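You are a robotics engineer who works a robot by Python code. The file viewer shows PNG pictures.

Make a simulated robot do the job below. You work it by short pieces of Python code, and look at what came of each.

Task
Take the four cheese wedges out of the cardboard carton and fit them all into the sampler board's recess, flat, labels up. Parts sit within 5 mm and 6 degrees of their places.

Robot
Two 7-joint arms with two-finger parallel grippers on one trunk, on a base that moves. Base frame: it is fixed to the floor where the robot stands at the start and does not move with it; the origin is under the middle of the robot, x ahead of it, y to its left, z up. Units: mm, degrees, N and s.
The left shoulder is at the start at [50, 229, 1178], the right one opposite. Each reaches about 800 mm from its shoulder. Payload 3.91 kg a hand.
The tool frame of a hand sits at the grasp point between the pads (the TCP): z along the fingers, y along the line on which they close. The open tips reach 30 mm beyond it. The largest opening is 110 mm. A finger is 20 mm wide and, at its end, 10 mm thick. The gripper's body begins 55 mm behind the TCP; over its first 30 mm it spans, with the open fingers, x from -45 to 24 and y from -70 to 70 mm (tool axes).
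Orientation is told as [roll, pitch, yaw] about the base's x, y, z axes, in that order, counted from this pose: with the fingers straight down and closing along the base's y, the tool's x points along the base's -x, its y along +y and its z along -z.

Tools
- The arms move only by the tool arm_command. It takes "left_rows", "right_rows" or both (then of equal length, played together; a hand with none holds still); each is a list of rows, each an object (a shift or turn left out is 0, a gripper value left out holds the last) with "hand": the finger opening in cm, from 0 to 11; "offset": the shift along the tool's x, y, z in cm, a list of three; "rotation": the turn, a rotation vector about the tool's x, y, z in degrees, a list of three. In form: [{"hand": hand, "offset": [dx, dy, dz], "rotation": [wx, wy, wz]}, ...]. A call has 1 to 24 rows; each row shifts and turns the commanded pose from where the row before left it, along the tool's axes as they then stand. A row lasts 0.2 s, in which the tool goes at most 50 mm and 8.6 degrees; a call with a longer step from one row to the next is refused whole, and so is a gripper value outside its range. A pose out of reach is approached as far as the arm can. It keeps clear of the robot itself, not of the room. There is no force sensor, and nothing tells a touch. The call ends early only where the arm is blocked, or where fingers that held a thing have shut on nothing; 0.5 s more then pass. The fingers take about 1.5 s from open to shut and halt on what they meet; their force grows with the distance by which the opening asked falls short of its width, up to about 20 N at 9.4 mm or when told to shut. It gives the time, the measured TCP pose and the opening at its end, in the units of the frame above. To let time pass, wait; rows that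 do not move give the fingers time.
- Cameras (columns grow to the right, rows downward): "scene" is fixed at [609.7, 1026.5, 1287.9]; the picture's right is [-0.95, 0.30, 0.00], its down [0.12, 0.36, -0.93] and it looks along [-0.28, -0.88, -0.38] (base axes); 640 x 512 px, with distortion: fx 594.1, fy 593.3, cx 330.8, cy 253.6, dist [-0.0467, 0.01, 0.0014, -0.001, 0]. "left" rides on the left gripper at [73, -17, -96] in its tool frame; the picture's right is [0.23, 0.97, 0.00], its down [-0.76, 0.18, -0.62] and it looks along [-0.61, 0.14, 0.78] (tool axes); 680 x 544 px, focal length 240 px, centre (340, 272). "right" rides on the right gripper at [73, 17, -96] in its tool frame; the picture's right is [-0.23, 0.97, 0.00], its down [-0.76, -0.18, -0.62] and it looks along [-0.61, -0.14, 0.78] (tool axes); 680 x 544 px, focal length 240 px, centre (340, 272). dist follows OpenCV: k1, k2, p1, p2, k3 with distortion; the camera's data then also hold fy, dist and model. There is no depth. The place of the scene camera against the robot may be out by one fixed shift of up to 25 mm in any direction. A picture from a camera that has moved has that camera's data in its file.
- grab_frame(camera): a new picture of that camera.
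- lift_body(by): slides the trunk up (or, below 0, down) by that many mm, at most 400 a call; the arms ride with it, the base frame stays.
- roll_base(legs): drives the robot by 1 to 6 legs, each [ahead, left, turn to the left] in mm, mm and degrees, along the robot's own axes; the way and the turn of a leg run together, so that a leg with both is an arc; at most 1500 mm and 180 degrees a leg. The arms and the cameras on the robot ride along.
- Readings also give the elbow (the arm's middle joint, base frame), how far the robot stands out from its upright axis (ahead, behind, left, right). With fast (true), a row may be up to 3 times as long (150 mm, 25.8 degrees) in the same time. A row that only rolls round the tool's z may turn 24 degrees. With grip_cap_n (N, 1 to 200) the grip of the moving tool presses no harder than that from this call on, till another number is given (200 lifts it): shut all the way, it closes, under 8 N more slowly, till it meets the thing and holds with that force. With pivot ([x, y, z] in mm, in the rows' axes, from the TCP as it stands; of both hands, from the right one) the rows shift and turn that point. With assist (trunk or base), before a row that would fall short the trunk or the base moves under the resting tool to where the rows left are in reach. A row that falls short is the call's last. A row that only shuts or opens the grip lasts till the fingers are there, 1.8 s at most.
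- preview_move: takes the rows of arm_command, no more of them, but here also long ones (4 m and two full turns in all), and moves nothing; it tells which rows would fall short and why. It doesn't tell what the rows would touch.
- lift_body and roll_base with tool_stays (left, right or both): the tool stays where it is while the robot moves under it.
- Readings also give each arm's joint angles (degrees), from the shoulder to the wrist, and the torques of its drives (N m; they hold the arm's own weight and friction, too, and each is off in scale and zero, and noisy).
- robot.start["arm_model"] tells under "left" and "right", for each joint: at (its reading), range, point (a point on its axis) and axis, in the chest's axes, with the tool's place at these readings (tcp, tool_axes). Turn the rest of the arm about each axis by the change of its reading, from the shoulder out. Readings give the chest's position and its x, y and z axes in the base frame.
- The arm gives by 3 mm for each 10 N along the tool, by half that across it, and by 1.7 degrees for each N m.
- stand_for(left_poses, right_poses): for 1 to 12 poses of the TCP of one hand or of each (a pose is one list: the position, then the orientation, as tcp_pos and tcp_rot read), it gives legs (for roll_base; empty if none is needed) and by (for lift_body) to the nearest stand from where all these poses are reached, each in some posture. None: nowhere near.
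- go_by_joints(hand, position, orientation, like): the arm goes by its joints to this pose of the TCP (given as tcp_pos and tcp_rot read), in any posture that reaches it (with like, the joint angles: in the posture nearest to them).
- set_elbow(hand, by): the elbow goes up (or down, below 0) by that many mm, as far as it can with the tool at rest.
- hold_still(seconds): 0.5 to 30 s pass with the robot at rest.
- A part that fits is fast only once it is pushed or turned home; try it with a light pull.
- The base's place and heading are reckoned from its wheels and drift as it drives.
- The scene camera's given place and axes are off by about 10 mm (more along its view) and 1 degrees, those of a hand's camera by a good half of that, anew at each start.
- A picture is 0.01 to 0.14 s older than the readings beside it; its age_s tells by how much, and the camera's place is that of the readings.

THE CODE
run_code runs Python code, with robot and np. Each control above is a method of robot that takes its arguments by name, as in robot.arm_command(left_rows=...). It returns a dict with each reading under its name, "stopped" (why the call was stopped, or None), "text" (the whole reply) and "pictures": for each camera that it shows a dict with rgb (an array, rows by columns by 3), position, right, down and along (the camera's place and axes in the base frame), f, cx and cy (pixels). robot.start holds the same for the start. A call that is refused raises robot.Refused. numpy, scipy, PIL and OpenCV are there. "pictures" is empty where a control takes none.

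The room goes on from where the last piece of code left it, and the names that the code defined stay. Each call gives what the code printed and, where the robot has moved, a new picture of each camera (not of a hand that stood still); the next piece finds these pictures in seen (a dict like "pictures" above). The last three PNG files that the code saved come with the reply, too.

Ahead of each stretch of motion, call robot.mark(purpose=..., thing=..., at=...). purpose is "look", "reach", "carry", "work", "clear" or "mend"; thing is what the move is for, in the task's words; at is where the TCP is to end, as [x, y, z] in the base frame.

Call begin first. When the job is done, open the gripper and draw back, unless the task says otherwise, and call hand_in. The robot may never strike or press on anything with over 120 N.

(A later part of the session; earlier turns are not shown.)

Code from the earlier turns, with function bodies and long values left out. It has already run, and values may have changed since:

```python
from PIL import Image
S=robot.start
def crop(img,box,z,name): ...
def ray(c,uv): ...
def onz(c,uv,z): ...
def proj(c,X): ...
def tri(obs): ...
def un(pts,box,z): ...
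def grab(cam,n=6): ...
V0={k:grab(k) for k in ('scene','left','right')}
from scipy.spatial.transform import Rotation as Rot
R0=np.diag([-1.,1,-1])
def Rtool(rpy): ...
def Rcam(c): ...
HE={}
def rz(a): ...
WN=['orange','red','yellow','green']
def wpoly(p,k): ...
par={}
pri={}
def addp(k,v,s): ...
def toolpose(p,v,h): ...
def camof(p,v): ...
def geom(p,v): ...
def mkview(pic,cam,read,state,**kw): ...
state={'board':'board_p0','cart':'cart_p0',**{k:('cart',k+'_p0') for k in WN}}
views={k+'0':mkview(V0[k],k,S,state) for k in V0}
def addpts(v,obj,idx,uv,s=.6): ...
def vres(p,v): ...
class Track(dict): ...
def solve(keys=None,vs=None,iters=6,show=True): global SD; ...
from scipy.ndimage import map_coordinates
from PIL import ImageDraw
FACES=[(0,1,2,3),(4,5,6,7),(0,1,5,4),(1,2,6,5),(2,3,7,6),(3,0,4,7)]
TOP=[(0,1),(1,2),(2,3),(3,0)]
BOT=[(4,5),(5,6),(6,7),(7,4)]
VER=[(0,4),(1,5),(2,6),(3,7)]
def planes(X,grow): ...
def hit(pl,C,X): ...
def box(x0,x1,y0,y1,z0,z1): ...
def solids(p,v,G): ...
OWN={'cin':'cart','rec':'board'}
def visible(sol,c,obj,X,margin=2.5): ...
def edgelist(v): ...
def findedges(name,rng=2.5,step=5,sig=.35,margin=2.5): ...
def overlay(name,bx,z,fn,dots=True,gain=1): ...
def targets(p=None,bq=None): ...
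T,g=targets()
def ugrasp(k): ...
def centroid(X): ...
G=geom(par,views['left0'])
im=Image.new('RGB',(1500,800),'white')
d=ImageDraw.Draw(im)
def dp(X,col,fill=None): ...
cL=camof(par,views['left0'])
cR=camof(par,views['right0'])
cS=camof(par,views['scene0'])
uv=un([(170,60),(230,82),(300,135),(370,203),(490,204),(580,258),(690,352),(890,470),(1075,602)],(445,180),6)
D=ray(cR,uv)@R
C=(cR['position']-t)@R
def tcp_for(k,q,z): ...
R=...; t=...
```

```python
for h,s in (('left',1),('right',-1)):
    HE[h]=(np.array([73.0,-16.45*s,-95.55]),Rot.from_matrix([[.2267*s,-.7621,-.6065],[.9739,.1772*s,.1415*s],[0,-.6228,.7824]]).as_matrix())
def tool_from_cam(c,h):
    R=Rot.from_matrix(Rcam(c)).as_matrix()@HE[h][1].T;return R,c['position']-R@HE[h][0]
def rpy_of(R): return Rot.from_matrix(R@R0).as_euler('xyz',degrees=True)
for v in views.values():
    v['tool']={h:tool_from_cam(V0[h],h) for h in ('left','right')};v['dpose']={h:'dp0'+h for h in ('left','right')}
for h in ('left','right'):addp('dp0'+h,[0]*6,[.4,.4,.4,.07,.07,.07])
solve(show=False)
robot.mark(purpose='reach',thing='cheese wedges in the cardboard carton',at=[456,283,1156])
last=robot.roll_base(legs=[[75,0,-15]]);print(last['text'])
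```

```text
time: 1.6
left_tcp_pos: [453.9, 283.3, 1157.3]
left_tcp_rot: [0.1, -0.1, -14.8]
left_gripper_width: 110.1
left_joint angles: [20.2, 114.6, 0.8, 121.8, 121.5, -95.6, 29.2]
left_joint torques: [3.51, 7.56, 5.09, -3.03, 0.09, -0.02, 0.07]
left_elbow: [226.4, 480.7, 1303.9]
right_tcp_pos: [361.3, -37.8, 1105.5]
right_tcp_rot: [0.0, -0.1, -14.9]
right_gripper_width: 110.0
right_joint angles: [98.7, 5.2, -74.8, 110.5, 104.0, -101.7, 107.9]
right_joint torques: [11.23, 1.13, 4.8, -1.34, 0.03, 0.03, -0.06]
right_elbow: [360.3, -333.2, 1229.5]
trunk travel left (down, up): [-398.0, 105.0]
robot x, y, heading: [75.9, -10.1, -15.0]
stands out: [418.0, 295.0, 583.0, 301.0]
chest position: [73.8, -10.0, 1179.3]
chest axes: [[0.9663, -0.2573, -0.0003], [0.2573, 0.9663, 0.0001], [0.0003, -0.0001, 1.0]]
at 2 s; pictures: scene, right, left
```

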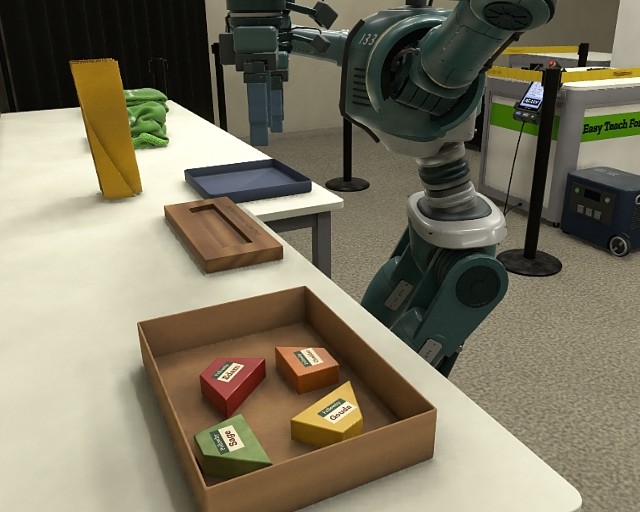

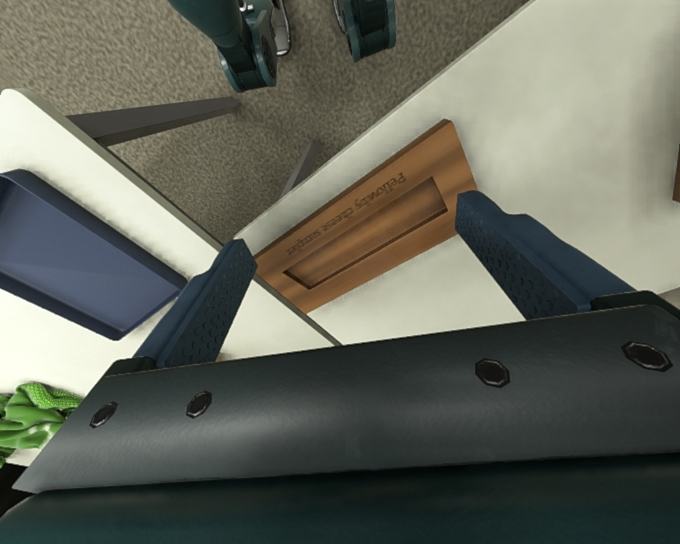

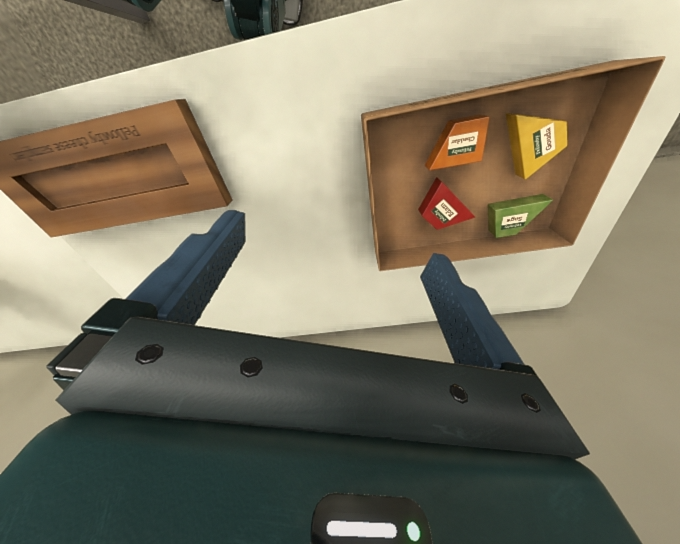

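```python
addp('db',[0,0,0],[4,4,.6])
PIC={}
def snap(tag,cams=('left',),n=4,**kw):
    pics={k:grab(k,n if k in cams else 1) for k in set(cams)|{'left','right'}};PIC[tag]=pics
    tool={h:tool_from_cam(pics[h],h) for h in ('left','right')}
    for k in cams:
        v=mkview(pics[k],k,last,state,dbase='db',**kw);v['tool']=tool
        h='right' if k=='right' else 'left'
        addp('dp'+tag+h,[0]*6,[.4,.4,.4,.07,.07,.07]);v['dpose']={h:'dp'+tag+h}
        views[k+tag]=v
    for h in tool: print(h,'cam-derived',tool[h][1].round(2).tolist(),rpy_of(tool[h][0]).round(2).tolist(),'read',last[h+'_tcp_pos'],last[h+'_tcp_rot'])
snap('1',('left','right'))
for rng in (4,2,1.5):
    for n in ('left1','right1'):findedges(n,rng=rng)
    solve(show=rng==1.5)
overlay('left1',(350,45,675,280),4,'a.png');overlay('left1',(0,90,250,245),5,'b.png');overlay('right1',(245,110,490,320),5,'c.png')
```

```text
left cam-derived [455.1, 284.64, 1155.12] [-0.01, -0.14, -14.76] read [453.9, 283.3, 1157.3] [0.1, -0.1, -14.8]
right cam-derived [361.3, -37.91, 1105.75] [0.11, -0.03, -14.91] read [361.3, -37.8, 1105.5] [0.0, -0.1, -14.9]
rms [0.73, 0.48, 0.39, 0.61, 0.39]
scene [4.33, 8.29, 2.94, -0.51, 0.24, 0.36] +- [1.24, 0.86, 2.27, 0.04, 0.07, 0.05]
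left [-0.41, -3.67, 0.88, 0.57, -0.15, -0.36] +- [0.19, 0.36, 0.72, 0.07, 0.07, 0.04]
right [-4.27, 1.67, 16.83, 0.37, 0.44, -0.44] +- [0.18, 0.36, 0.66, 0.07, 0.07, 0.03]
fs [1.0, 0.999, 1.0] +- [0.0, 0.0, 0.0]
tip [9.56, 0.72, 29.96] +- [0.09, 0.2, 0.5]
w [52.88] +- [0.14]
h [25.61] +- [0.19]
zt [860.9] +- [0.83]
cth [3.1] +- [0.29]
orange_p0 [445.68, 438.95, 98.33] +- [0.62, 0.6, 0.2]
orange_s [71.35, 60.7, 89.68] +- [0.36, 0.36, 0.47]
red_p0 [542.6, 445.49, -130.66] +- [0.78, 0.64, 0.17]
red_s [87.86, 61.57, 69.61] +- [0.43, 0.39, 0.49]
yellow_p0 [440.81, 549.29, 29.87] +- [0.7, 0.75, 0.17]
yellow_s [92.42, 52.17, 69.44] +- [0.38, 0.27, 0.36]
green_p0 [559.02, 568.76, -80.05] +- [0.89, 0.86, 0.2]
green_s [83.34, 51.81, 78.36] +- [0.42, 0.35, 0.49]
board_p0 [479.08, -72.46, 8.41] +- [0.64, 0.62, 0.07]
board_s [139.68, 329.42, 25.25] +- [0.24, 0.62, 0.22]
rec [-28.27, 27.81, 124.56, 124.2, -119.31, -129.65, 10.32] +- [0.08, 0.08, 0.33, 0.34, 0.43, 0.44, 0.2]
cart_p0 [499.81, 480.44, 8.36] +- [0.74, 0.66, 0.08]
cart_s [228.97, 309.19, 57.24] +- [0.56, 0.74, 0.33]
dp0left [0.35, 0.05, -0.39, 0.02, -0.0, 0.05] +- [0.35, 0.36, 0.3, 0.05, 0.06, 0.06]
dp0right [-0.34, -0.05, 0.31, 0.04, -0.02, 0.01] +- [0.35, 0.36, 0.31, 0.05, 0.06, 0.06]
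db [-1.25, 0.38, -0.19] +- [0.55, 0.71, 0.07]
dp1left [-0.1, -0.09, 0.42, -0.01, 0.04, -0.05] +- [0.35, 0.36, 0.27, 0.05, 0.06, 0.06]
dp1right [0.08, 0.1, -0.33, 0.01, 0.05, 0.03] +- [0.35, 0.36, 0.32, 0.05, 0.06, 0.06]
at 2 s; pictures: a.png, b.png, c.png
```

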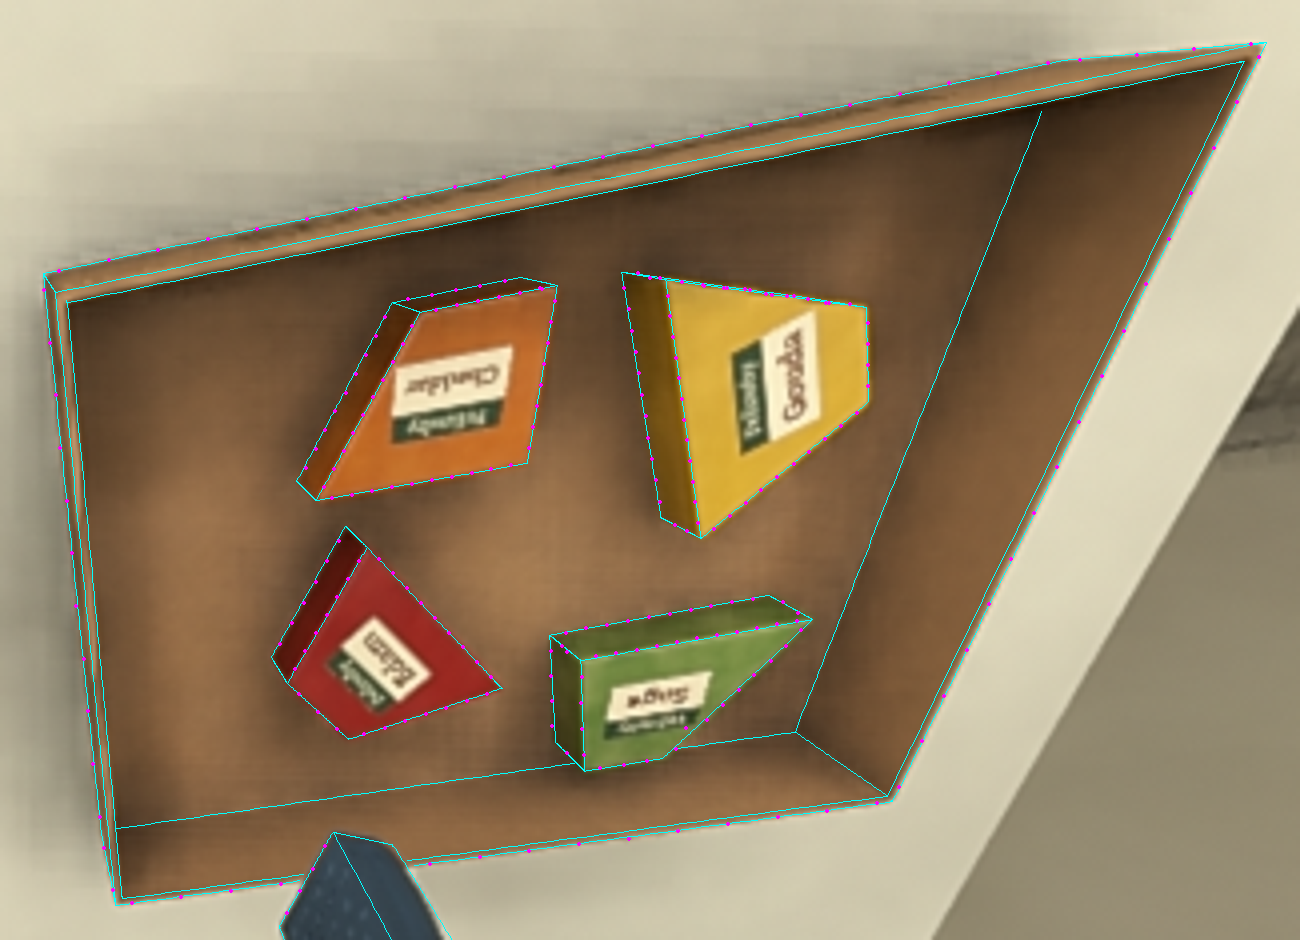

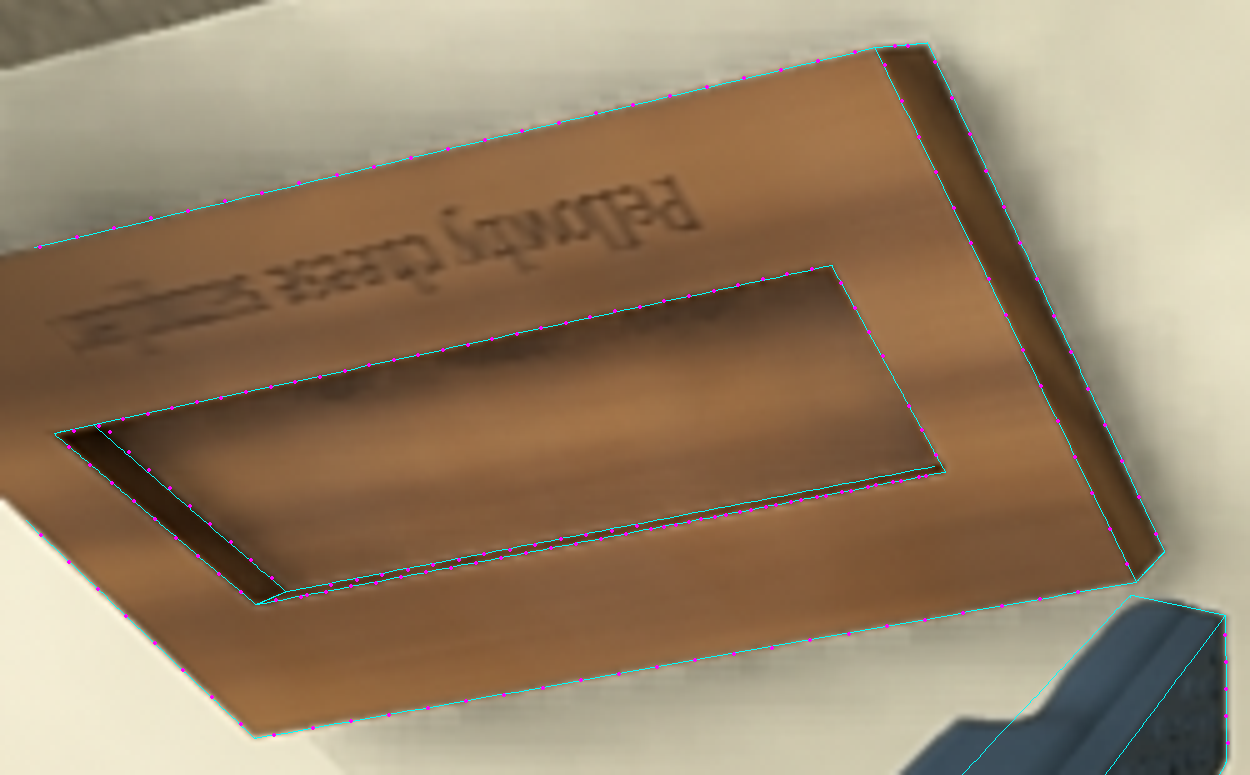

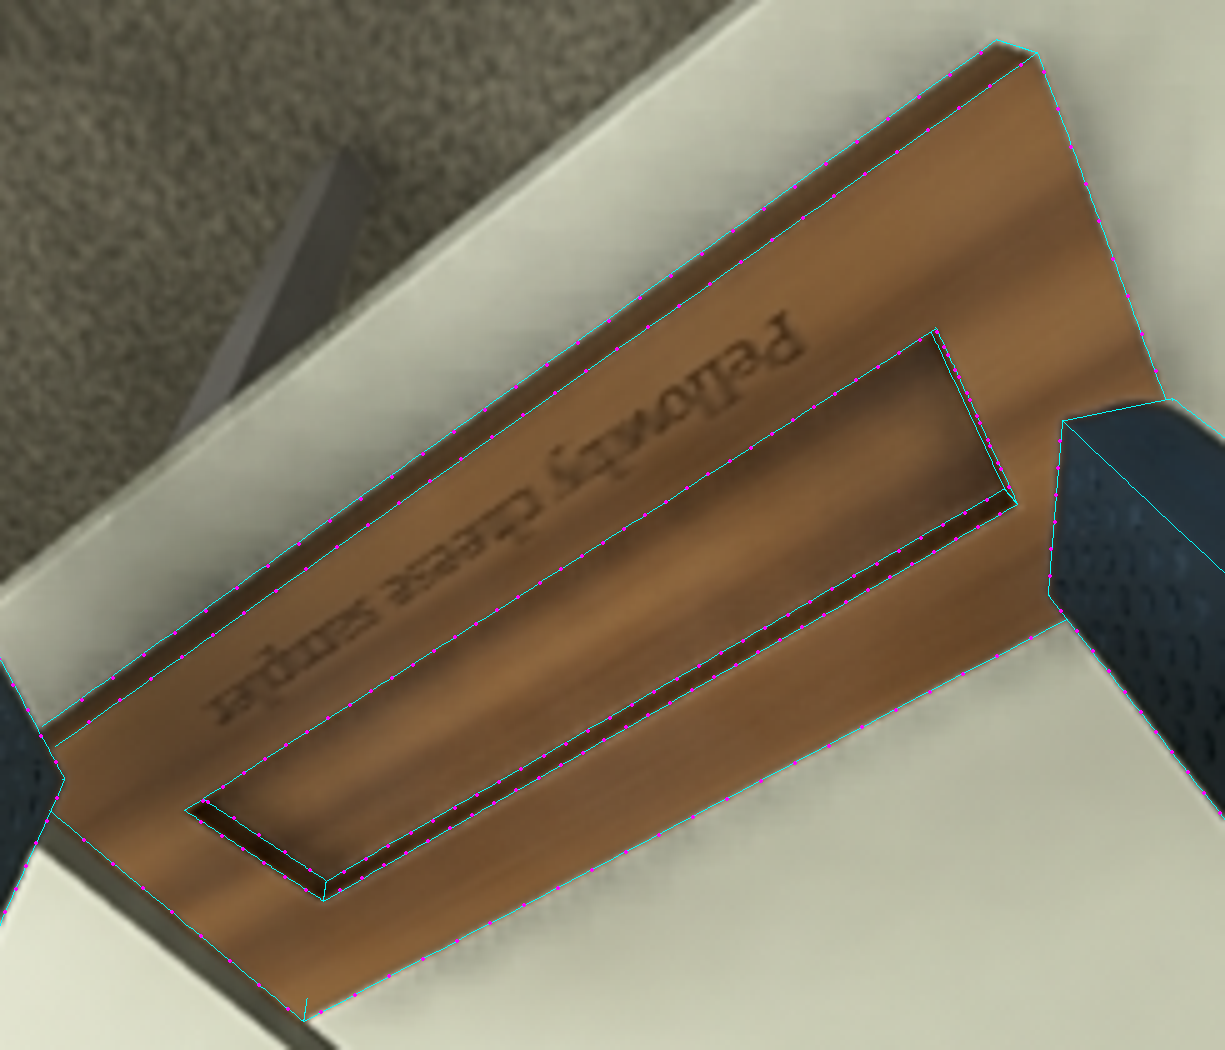

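```python
def avgpose(L):
    return Rot.from_matrix([x[0] for x in L]).mean().as_matrix(),np.mean([x[1] for x in L],0)
def readpose(r,h): return Rtool(r[h+'_tcp_rot']),np.array(r[h+'_tcp_pos'],float)
for n,v in views.items():
    r=S if n.endswith('0') else last;pics=V0 if n.endswith('0') else PIC['1']
    v['tool']={h:avgpose([tool_from_cam(pics[h],h),readpose(r,h)]) for h in ('left','right')}
for k in par:
    if k.startswith('dp'):pri[k]=(np.zeros(6),np.array([.55,.55,.55,.08,.08,.08]))
def snap(tag,cams=('left',),n=4,**kw):
    pics={k:grab(k,n if k in cams else 1) for k in set(cams)|{'left','right'}};PIC[tag]=pics
    tool={h:avgpose([tool_from_cam(pics[h],h),readpose(last,h)]) for h in ('left','right')}
    for k in cams:
        v=mkview(pics[k],k,last,state,dbase='db',**kw);v['tool']=tool;v['cmd']=CMD['left'].copy();v['read']={a:b for a,b in last.items() if a!='pictures'}
        v['dpose']={}
        for h in {'left','right' if k=='right' else 'left'}:
            addp('dp'+tag+h,[0]*6,[.55,.55,.55,.08,.08,.08]);v['dpose'][h]='dp'+tag+h
        views[k+tag]=v
    h='left';a=tool_from_cam(pics[h],h);f=fk(last['left_joint angles'],last['chest position'][2])
    print('cam',a[1],rpy_of(a[0]).round(2).tolist(),'read',last[h+'_tcp_pos'],last[h+'_tcp_rot'],'cmd',CMD[h],'fk',f[1],rpy_of(f[0]).round(2).tolist())
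def fk(q,cz=1178.,h='left'):
    m=S['arm_model'][h];R=Rot.from_matrix(np.array(m['tool_axes']).T).as_matrix();t=np.array(m['tcp'],float)
    for i in range(6,-1,-1):
        a=np.array(m['axis'][i]);Q=Rot.from_rotvec(a/np.linalg.norm(a)*np.radians(q[i]-m['at'][i])).as_matrix();p=np.array(m['point'][i]);R=Q@R;t=Q@(t-p)+p
    return rz(-14.9)@R,rz(-14.9)@t+[74,-9.5,cz]
solve(show=['left','w','zt','orange_p0','board_p0','db'])
CMD={h:np.r_[views['left1']['tool'][h][1],-14.87] for h in ('left','right')};CMD['left'][2]=1156.2
def toread(X):
    b=par['db'];return np.r_[rz(-b[2])@(np.array(X[:3],float)-[b[0],b[1],0]),X[3]-b[2]]
def torows(start,poses,hands=None):
    rows=[];cur=np.array(start,float)
    for i,p in enumerate(poses):
        R=rz(cur[3])@R0;r={'offset':(R.T@(p[:3]-cur[:3])/10).round(4).tolist(),'rotation':[0,0,round(float(-(p[3]-cur[3])),4)]}
        if hands is not None and hands[i] is not None:r['hand']=float(hands[i])
        rows.append(r);cur=np.array(p,float)
    return rows
def path(start,wps,rad=35,vmax=42,wmax=7.8,n=None,yawspan=(0,1),acc=14):
    W=[np.array(start,float)]+[np.array(w,float) for w in wps];pts=[W[0][:3]]
    for a,b,c in zip(W,W[1:],W[2:]):
        a,b,c=a[:3],b[:3],c[:3];la,lc_=np.linalg.norm(a-b),np.linalg.norm(c-b)
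        p0=b+(a-b)/la*min(rad,la*.5);p2=b+(c-b)/lc_*min(rad,lc_*.5)
        pts+=[(1-t)**2*p0+2*t*(1-t)*b+t*t*p2 for t in np.linspace(0,1,15)]
    pts=np.array(pts+[W[-1][:3]]);d=np.r_[0,np.cumsum(np.linalg.norm(np.diff(pts,axis=0),axis=1))]+np.arange(len(pts))*1e-9
    for N in ([n] if n else range(1,25)):
        i=np.arange(N);w=np.minimum(np.minimum(i+.8,N-i-.3),3);s=np.cumsum(w)/w.sum()
        X=np.array([np.interp(s*d[-1],d,pts[:,k]) for k in range(3)]).T
        y=W[0][3]+(W[-1][3]-W[0][3])*np.clip((s-yawspan[0])/(yawspan[1]-yawspan[0]),0,1)
        Pz=np.c_[X,y];D=np.diff(np.r_[[W[0]],Pz],axis=0)
        if np.linalg.norm(D[:,:3],axis=1).max()<=vmax and abs(D[:,3]).max()<=wmax and d[-1]/w.sum()<=acc:break
    return Pz
UG={'orange':8,'red':2.5,'yellow':7.5,'green':12.5}
FLIP={'orange':-180,'red':0,'yellow':-180,'green':0}
DEPTH=11.5
def grasp_pose(k,q=None):
    q=par[state[k][1]] if q is None else q
    return np.r_[(rz(q[2])@[UG[k],0,0])[:2]+q[:2],par['zt'][0]+par['cth'][0]+par['h'][0]-DEPTH+30,q[2]+FLIP[k]]
def up(p,z): p=np.array(p,float);p[2]=z;return p
T,g=targets()
RP=np.array([330,-410,1090,35.])
seq=[]
for k in WN:
    a=toread(grasp_pose(k));b=toread(grasp_pose(k,T[k]));seq+=[up(a,965),a,up(a,985),up(b,965),up(b,920),up(b,985)]
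seq=seq[:-1]
print(np.linalg.norm(np.diff(np.r_[[CMD['left']],seq][:,:3],axis=0),axis=1).sum())
for sub in (seq[:18],seq[:1]+seq[15:]):
    r=robot.preview_move(left_rows=torows(CMD['left'],sub),right_rows=torows(CMD['right'],[RP]*len(sub)));print(r['text'])
```

```text
rms [0.73, 0.48, 0.39, 0.61, 0.39]
left [-0.39, -3.79, 1.24, 0.54, -0.17, -0.37] +- [0.21, 0.36, 0.73, 0.07, 0.07, 0.04]
w [52.8] +- [0.16]
zt [861.6] +- [0.9]
orange_p0 [445.41, 438.72, 98.33] +- [0.71, 0.71, 0.2]
board_p0 [478.81, -71.75, 8.41] +- [0.74, 0.75, 0.08]
db [-1.23, 1.05, -0.19] +- [0.69, 0.84, 0.08]
5139.020365309016
every row is in reach
every row is in reach
at 2 s; pictures: scene
```

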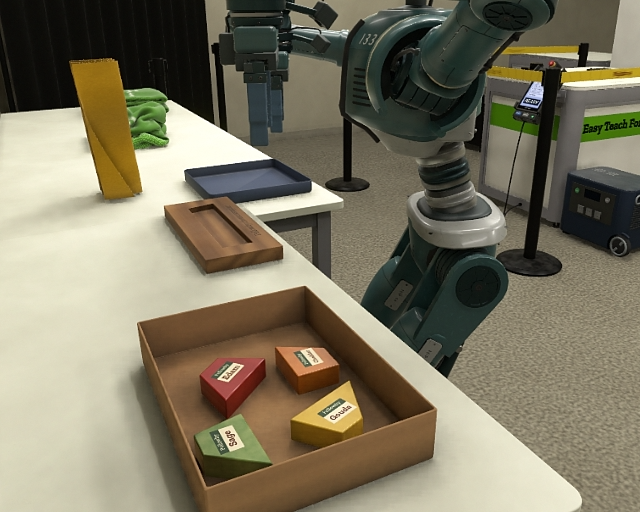

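```python
def go(poses,hands=None,right=None,**kw):
    global last
    a={'left_rows':torows(CMD['left'],poses,hands)}
    if right is not None:a['right_rows']=torows(CMD['right'],right)
    last=robot.arm_command(**a,**kw)
    CMD['left']=np.array(poses[-1],float)
    if right is not None:CMD['right']=np.array(right[-1],float)
    print(len(poses),'rows; stopped',last['stopped'],'t',last['time'],'tcp',last['left_tcp_pos'],last['left_tcp_rot'],'cmd',CMD['left'],'w',last['left_gripper_width'],'q',last['left_joint angles'],'tq',last['left_joint torques'],'trunk',last['trunk travel left (down, up)'])
    if last['stopped']: print(last['text']);raise RuntimeError('stopped')
a=toread(up(grasp_pose('orange'),962))
Pl=path(CMD['left'],[up(a,1010),a],acc=40);Pr=path(CMD['right'],[RP],n=len(Pl))
print(np.linalg.norm(np.diff(Pr[:,:3],axis=0),axis=1).max())
robot.mark(purpose='reach',thing='Cheddar cheese wedge',at=a[:3].tolist())
go(Pl,[6.3]+[None]*(len(Pl)-1),right=Pr)
snap('2',('left','scene'))
```

```text
39.34582899776148
12 rows; stopped None t 4.4 tcp [445.0, 445.8, 963.1] [0.0, 0.1, -81.4] cmd [444.  447.  962.  -81.5] w 62.9 q [48.3, 116.6, -69.0, 114.8, 99.4, -67.3, -66.7] tq [1.06, 7.65, 5.52, -1.28, -0.03, 0.1, 0.11] trunk [-398.0, 105.0]
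cam [444.6 445.4 962.1] [0.01, -0.05, -81.32] read [445.0, 445.8, 963.1] [0.0, 0.1, -81.4] cmd [444.  447.  962.  -81.5] fk [445.  445.8 962.3] [-0.04, -0.05, -81.3]
at 4 s; pictures: scene, right, left
```

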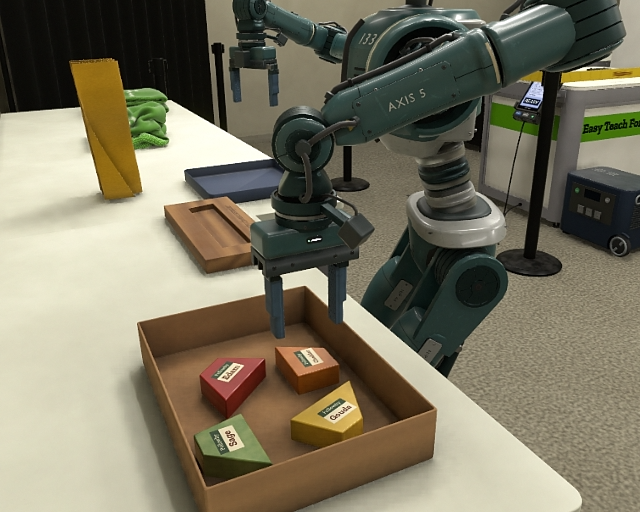

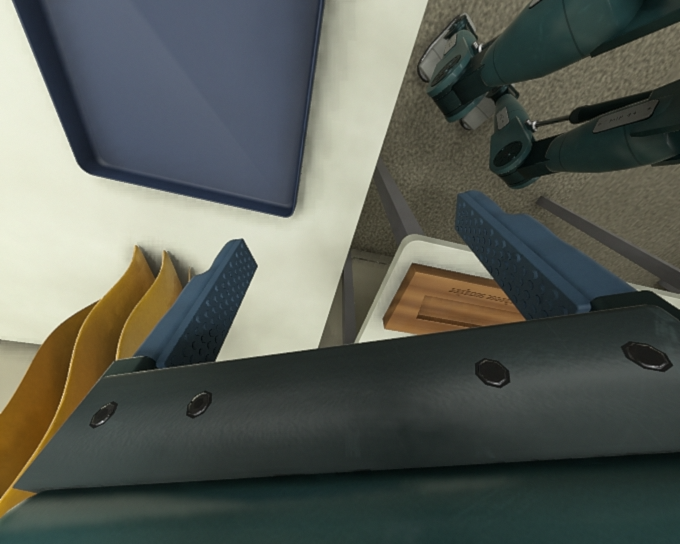

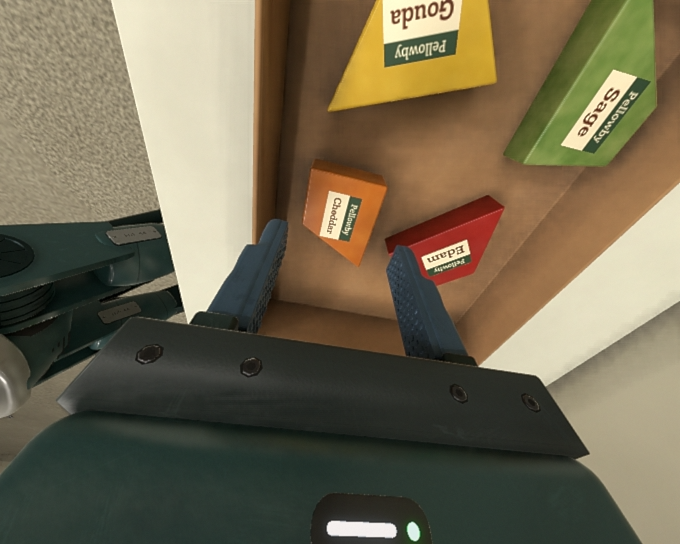

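```python
def fixtool(tag):
    for n,v in views.items():
        if n in ('left'+tag,'scene'+tag,'right'+tag):
            r=v['read'];f=fk(r['left_joint angles'],1178.2+105-r['trunk travel left (down, up)'][1])
            v['tool']['left']=avgpose([tool_from_cam(PIC[tag]['left'],'left'),readpose(r,'left'),f,f])
    R,t=views['left'+tag]['tool']['left'];m=np.r_[t,rpy_of(R)[2]];print('meas-cmd',(m-CMD['left']).round(2).tolist(),'tilt',rpy_of(R)[:2].round(2).tolist());return m
m=fixtool('2');CMD['left']=m
views['scene2']['skip']=('board','rec')
for rng in (4,2,1.5):
    for n in ('left2','scene2'):findedges(n,rng=rng if n[0]=='l' else 1.5,step=7)
    solve(show=rng==1.5)
overlay('left2',(220,0,680,370),3,'a.png');overlay('scene2',(240,260,370,400),8,'b.png')
print(toread(grasp_pose('orange')),CMD['left'])
```

```text
meas-cmd [0.86, -1.35, 0.27, 0.15] tilt [-0.02, -0.01]
rms [0.86, 0.48, 0.39, 0.6, 0.39, 0.76, 0.83]
scene [4.04, 7.9, 5.74, -0.51, 0.25, 0.34] +- [1.23, 0.76, 1.78, 0.03, 0.07, 0.05]
left [-0.15, -3.97, 1.39, 0.47, -0.27, -0.4] +- [0.16, 0.35, 0.51, 0.06, 0.06, 0.04]
right [-4.25, 1.52, 17.35, 0.34, 0.43, -0.42] +- [0.18, 0.35, 0.49, 0.07, 0.07, 0.03]
fs [0.999, 0.999, 0.999] +- [0.0, 0.0, 0.0]
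tip [9.49, 0.5, 29.95] +- [0.09, 0.09, 0.5]
w [52.77] +- [0.1]
h [25.25] +- [0.12]
zt [861.34] +- [0.72]
cth [3.57] +- [0.24]
orange_p0 [445.42, 438.54, 98.09] +- [0.62, 0.58, 0.14]
orange_s [71.02, 60.8, 89.71] +- [0.23, 0.25, 0.23]
red_p0 [542.28, 445.25, -130.56] +- [0.7, 0.62, 0.13]
red_s [87.83, 61.1, 69.96] +- [0.24, 0.2, 0.36]
yellow_p0 [440.74, 548.19, 29.77] +- [0.69, 0.67, 0.1]
yellow_s [92.57, 52.34, 69.71] +- [0.21, 0.15, 0.22]
green_p0 [558.13, 567.88, -80.02] +- [0.8, 0.73, 0.12]
green_s [83.34, 52.1, 79.44] +- [0.22, 0.16, 0.21]
board_p0 [478.78, -71.92, 8.4] +- [0.66, 0.64, 0.07]
board_s [139.42, 328.93, 25.29] +- [0.21, 0.57, 0.21]
rec [-28.23, 27.75, 124.41, 124.04, -119.13, -129.41, 10.29] +- [0.08, 0.08, 0.32, 0.33, 0.42, 0.43, 0.2]
cart_p0 [499.46, 479.7, 8.36] +- [0.69, 0.63, 0.08]
cart_s [228.61, 308.13, 57.4] +- [0.43, 0.57, 0.28]
dp0left [0.27, 0.14, -0.34, 0.05, 0.07, 0.06] +- [0.46, 0.47, 0.35, 0.05, 0.06, 0.06]
dp0right [-0.24, -0.17, 0.31, 0.08, -0.02, -0.02] +- [0.46, 0.47, 0.38, 0.05, 0.07, 0.06]
db [-1.36, 1.5, -0.23] +- [0.63, 0.78, 0.07]
dp1left [-0.07, -0.21, -0.57, 0.02, 0.11, 0.04] +- [0.39, 0.38, 0.31, 0.04, 0.06, 0.05]
dp1right [-0.05, 0.03, -0.09, 0.02, 0.05, 0.05] +- [0.44, 0.47, 0.39, 0.06, 0.07, 0.06]
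dp2left [0.09, 0.2, 0.7, -0.21, 0.21, -0.09] +- [0.41, 0.45, 0.35, 0.06, 0.06, 0.06]
[443.9 446.7 908.7 -81.7] [444.9 445.7 962.3 -81.3]
at 4 s; pictures: a.png, b.png
```

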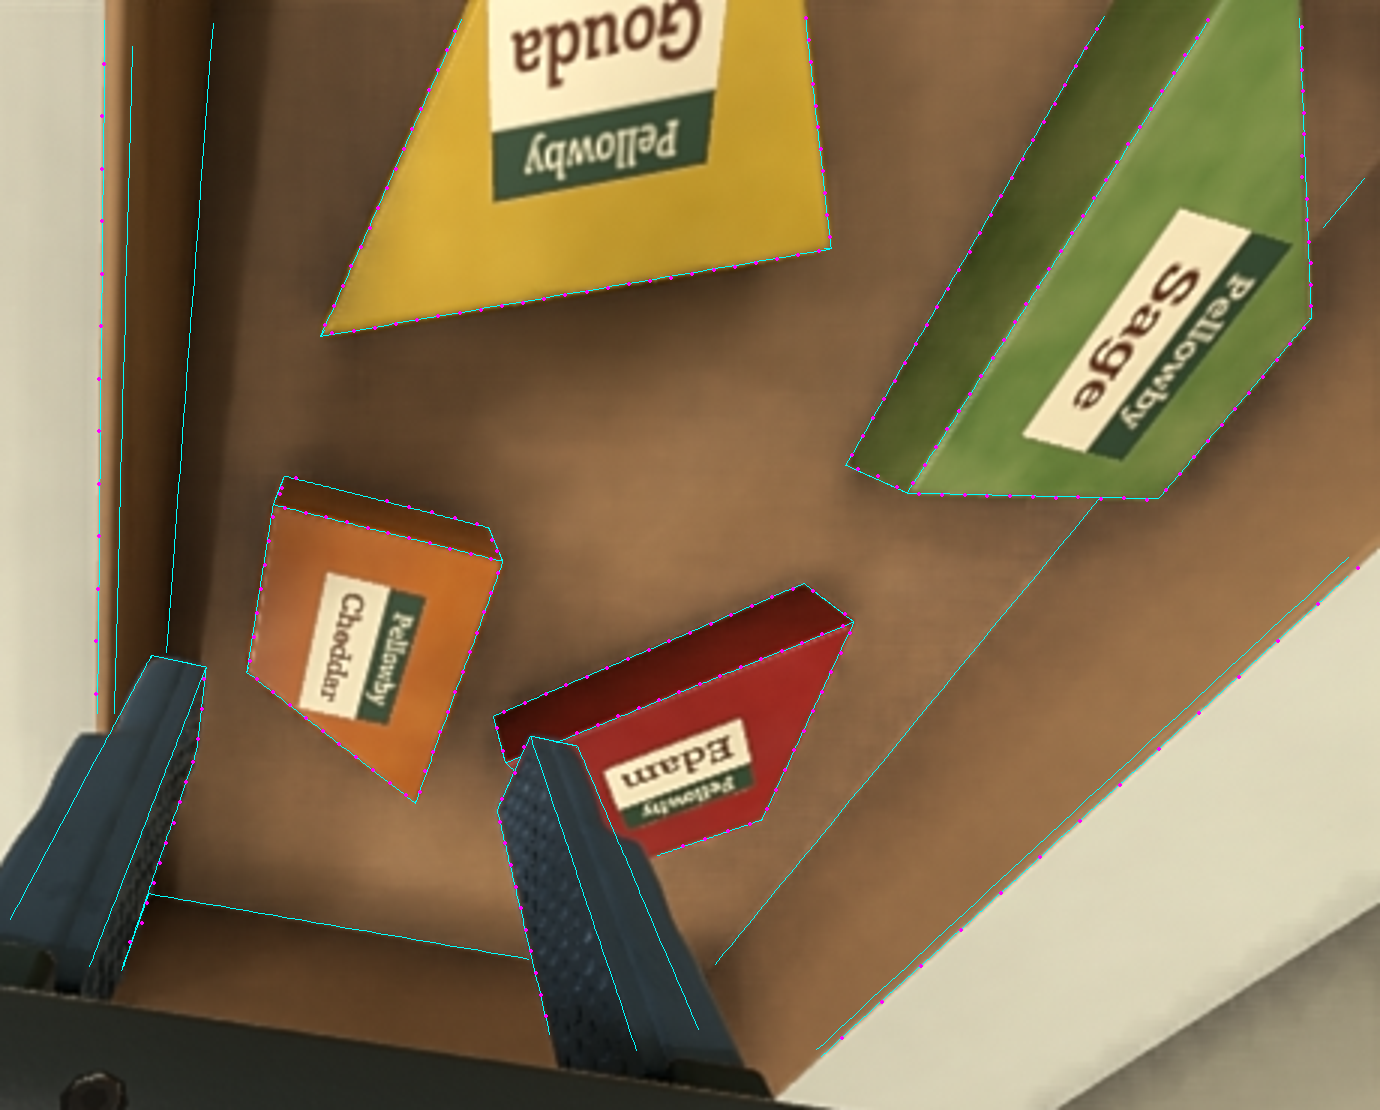

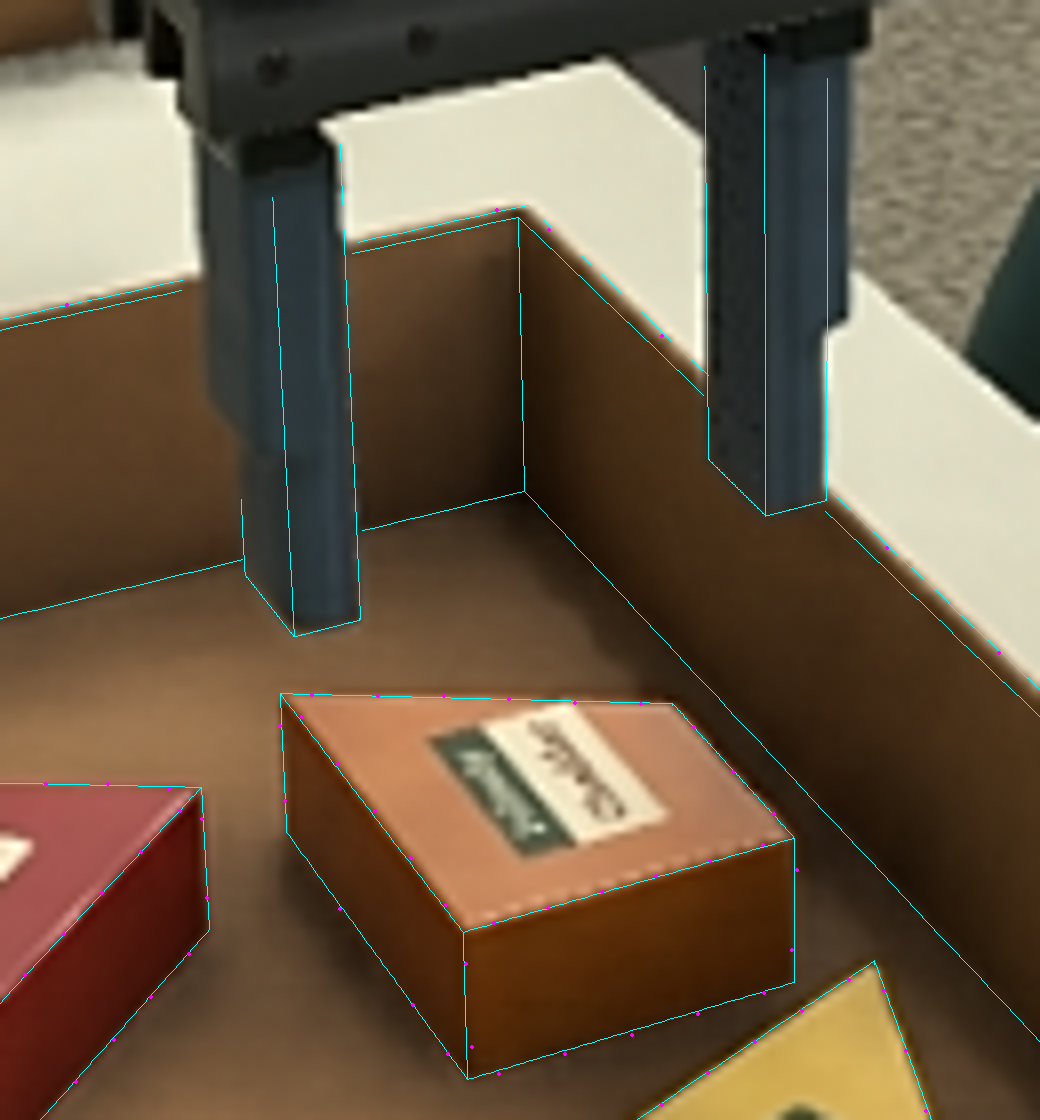

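```python
a=toread(grasp_pose('orange'))
Pl=path(CMD['left'],[a],acc=20)
robot.mark(purpose='reach',thing='Cheddar cheese wedge',at=a[:3].tolist())
go(np.r_[Pl,Pl[-1:]],[None]*len(Pl)+[4.2])
def inhand(k,tag):
    addp(k+'_h'+tag,[-UG[k]*(1 if FLIP[k]==0 else -1),0,-FLIP[k],DEPTH-30,0,0],[2,1,1,2,.5,1.]);state[k]=('hand',k+'_h'+tag)
inhand('orange','3');snap('3',('left',));m=fixtool('3')
for rng in (3,1.5):
    findedges('left3',rng=rng,step=7);solve(show=['left','orange_h3','dp3left','w','h','zt','cth','db'] if rng==1.5 else False)
overlay('left3',(160,0,680,370),2,'a.png')
```

```text
4 rows; stopped None t 5.9 tcp [443.2, 445.5, 907.7] [0.0, -0.1, -81.8] cmd [443.9 446.7 908.7 -81.7] w 53.7 q [45.4, 112.5, -75.6, 113.1, 94.8, -58.7, -65.5] tq [1.43, 8.44, 5.13, -0.86, 0.1, -0.04, 0.07] trunk [-398.0, 105.0]
cam [441.6 446.1 907.8] [0.02, -0.11, -81.75] read [443.2, 445.5, 907.7] [0.0, -0.1, -81.8] cmd [443.9 446.7 908.7 -81.7] fk [442.7 447.  908.1] [-0.09, -0.04, -81.8]
meas-cmd [-1.33, -0.32, -0.92, -0.11] tilt [-0.04, -0.07]
rms [0.91, 0.48, 0.37, 0.62, 0.4, 0.7, 0.91, 0.73]
left [-0.26, -4.03, 1.49, 0.44, -0.23, -0.42] +- [0.14, 0.33, 0.46, 0.05, 0.05, 0.04]
orange_h3 [7.88, -0.17, 180.01, -18.98, -0.05, 0.07] +- [0.22, 0.09, 0.14, 0.56, 0.32, 0.21]
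dp3left [0.05, 0.34, 0.91, -0.05, -0.02, -0.03] +- [0.33, 0.35, 0.31, 0.05, 0.05, 0.05]
w [52.88] +- [0.09]
h [25.06] +- [0.08]
zt [860.85] +- [0.65]
cth [3.77] +- [0.22]
db [-1.32, 1.89, -0.24] +- [0.61, 0.76, 0.07]
at 6 s; pictures: scene, left, a.png
```

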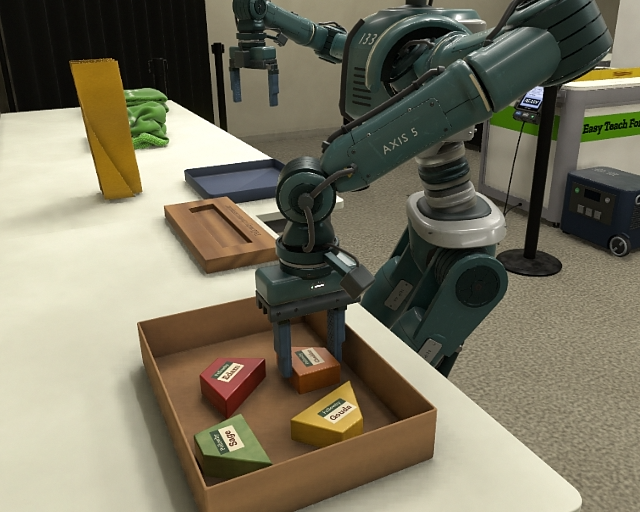

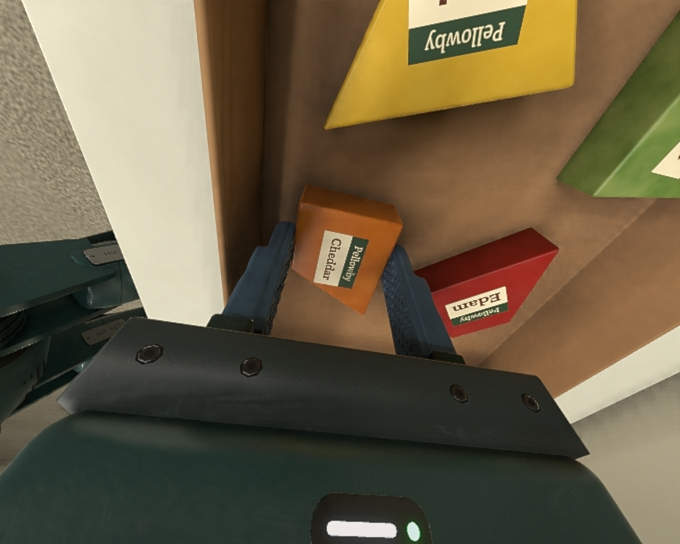

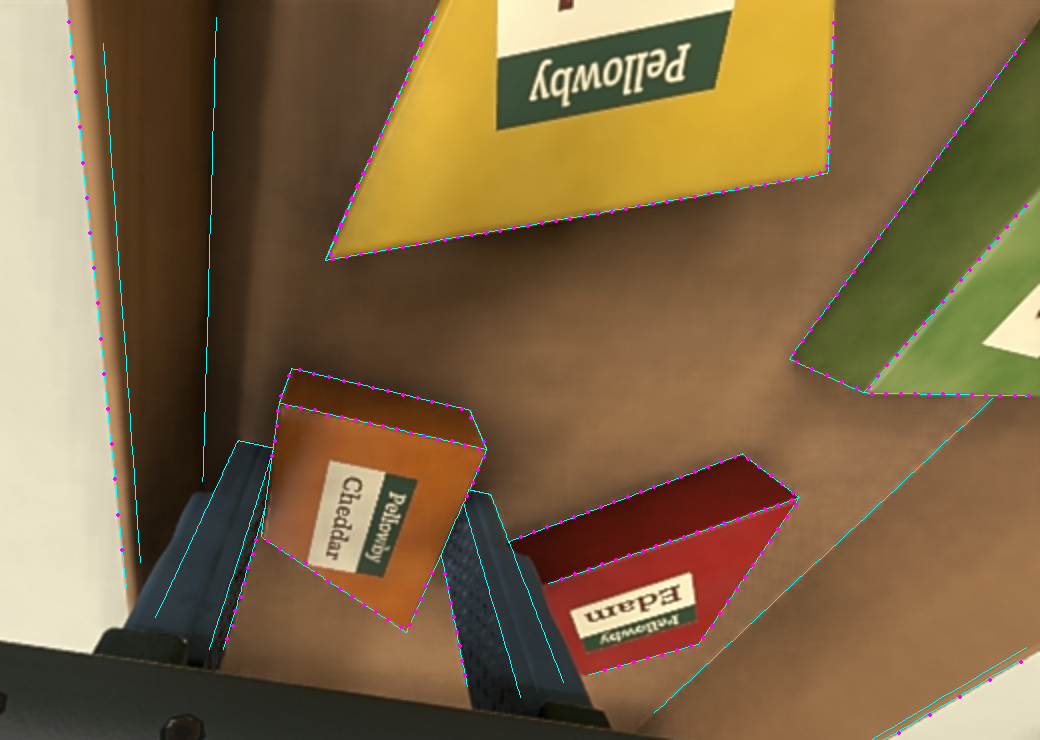

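```python
def btop(): return par['zt'][0]+par['board_s'][2]
def place_pose(k,above,Tq=None):
    q=par[state[k][1]];Tq=targets()[0][k] if Tq is None else Tq
    yaw=Tq[2]-q[2];off=Rot.from_rotvec(np.radians([q[4],q[5],0])).as_matrix()@[0,0,-par['h'][0]]+[q[0],q[1],q[3]]
    return np.r_[Tq[:2]-(rz(yaw)@off)[:2],btop()+above-off[2],yaw]
CMD['left']=CMD['left']+.5*(m-CMD['left'])*[1,1,0,1]
b=toread(place_pose('orange',8))
Pl=path(CMD['left'],[up(CMD['left'],995),up(b,985),b],rad=40,acc=40)
print(Pl)
robot.mark(purpose='carry',thing='Cheddar cheese wedge',at=b[:3].tolist())
go(Pl)
def rehold(k,tag):
    addp(k+'_h'+tag,par[state[k][1]],[.5,.3,.3,.3,.3,.7]);state[k]=('hand',k+'_h'+tag)
rehold('orange','4');snap('4',('left',));m=fixtool('4')
for rng in (4,2,1.5):
    findedges('left4',rng=rng,step=6);solve(show=['left','orange_h4','dp4left','w','h','zt','rec','board_s','board_p0','db'] if rng==1.5 else False)
overlay('left4',(200,80,520,370),4,'a.png')
def inboard(k,vn):
    G=geom(par,views[vn]);q=par[views[vn]['state']['board']];return (G[k]-[q[0],q[1],btop()])@rz(q[2])
print(inboard('orange','left4'))
```

```text
[[443.2 446.6 919.2 -81.7]
 [443.2 446.6 942.8 -81.7]
 [443.5 441.2 978.7 -81.7]
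 [445.4 407.2 994.1 -81.7]
 [447.5 367.9 993.1 -81.6]
 [449.7 328.6 992.2 -81.6]
 [451.8 289.3 991.3 -81.6]
 [453.9 250.  990.4 -81.5]
 [456.1 210.7 989.4 -81.5]
 [458.2 171.4 988.5 -81.5]
 [460.4 132.1 987.6 -81.5]
 [462.5  92.8 986.7 -81.4]
 [464.6  53.5 985.4 -81.4]
 [466.2  23.8 969.6 -81.4]
 [466.3  22.4 947.4 -81.4]
 [466.3  22.4 938.3 -81.4]]
16 rows; stopped None t 9.6 tcp [467.2, 23.6, 937.2] [-0.1, -0.1, -81.2] cmd [466.3  22.4 938.3 -81.4] w 53.3 q [67.6, 40.7, -74.6, 120.2, 75.5, -98.6, 9.7] tq [10.82, 1.18, 5.88, 0.88, 0.01, 0.04, 0.12] trunk [-398.0, 105.0]
cam [464.4  21.6 936.5] [0.01, -0.11, -81.29] read [467.2, 23.6, 937.2] [-0.1, -0.1, -81.2] cmd [466.3  22.4 938.3 -81.4] fk [466.8  23.1 938.1] [0.04, -0.06, -81.31]
meas-cmd [-0.03, 0.47, -0.35, 0.08] tilt [-0.0, -0.08]
rms [0.91, 0.48, 0.37, 0.63, 0.41, 0.7, 0.91, 0.73, 0.75]
left [-0.34, -4.21, 1.54, 0.43, -0.21, -0.42] +- [0.12, 0.22, 0.29, 0.05, 0.05, 0.04]
orange_h4 [7.78, -0.32, 179.83, -18.89, -0.24, 0.34] +- [0.18, 0.07, 0.12, 0.26, 0.23, 0.18]
dp4left [0.54, 0.47, -0.35, -0.01, -0.01, -0.06] +- [0.34, 0.33, 0.28, 0.07, 0.08, 0.05]
w [52.93] +- [0.08]
h [25.08] +- [0.07]
zt [860.6] +- [0.44]
rec [-28.3, 27.75, 124.44, 124.09, -119.2, -129.46, 10.26] +- [0.07, 0.07, 0.24, 0.24, 0.41, 0.42, 0.2]
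board_s [139.52, 329.14, 25.43] +- [0.18, 0.5, 0.2]
board_p0 [479.25, -71.97, 8.43] +- [0.62, 0.6, 0.07]
db [-1.1, 2.15, -0.25] +- [0.58, 0.71, 0.07]
[[ 26.7  52.9  32.4]
 [ 27.  124.   32.7]
 [-26.  124.   32.9]
 [-26.1  82.7  32.7]
 [ 26.6  53.    7.3]
 [ 26.9 124.1   7.6]
 [-26.1 124.1   7.8]
 [-26.2  82.8   7.7]]
at 10 s; pictures: scene, left, a.png
```

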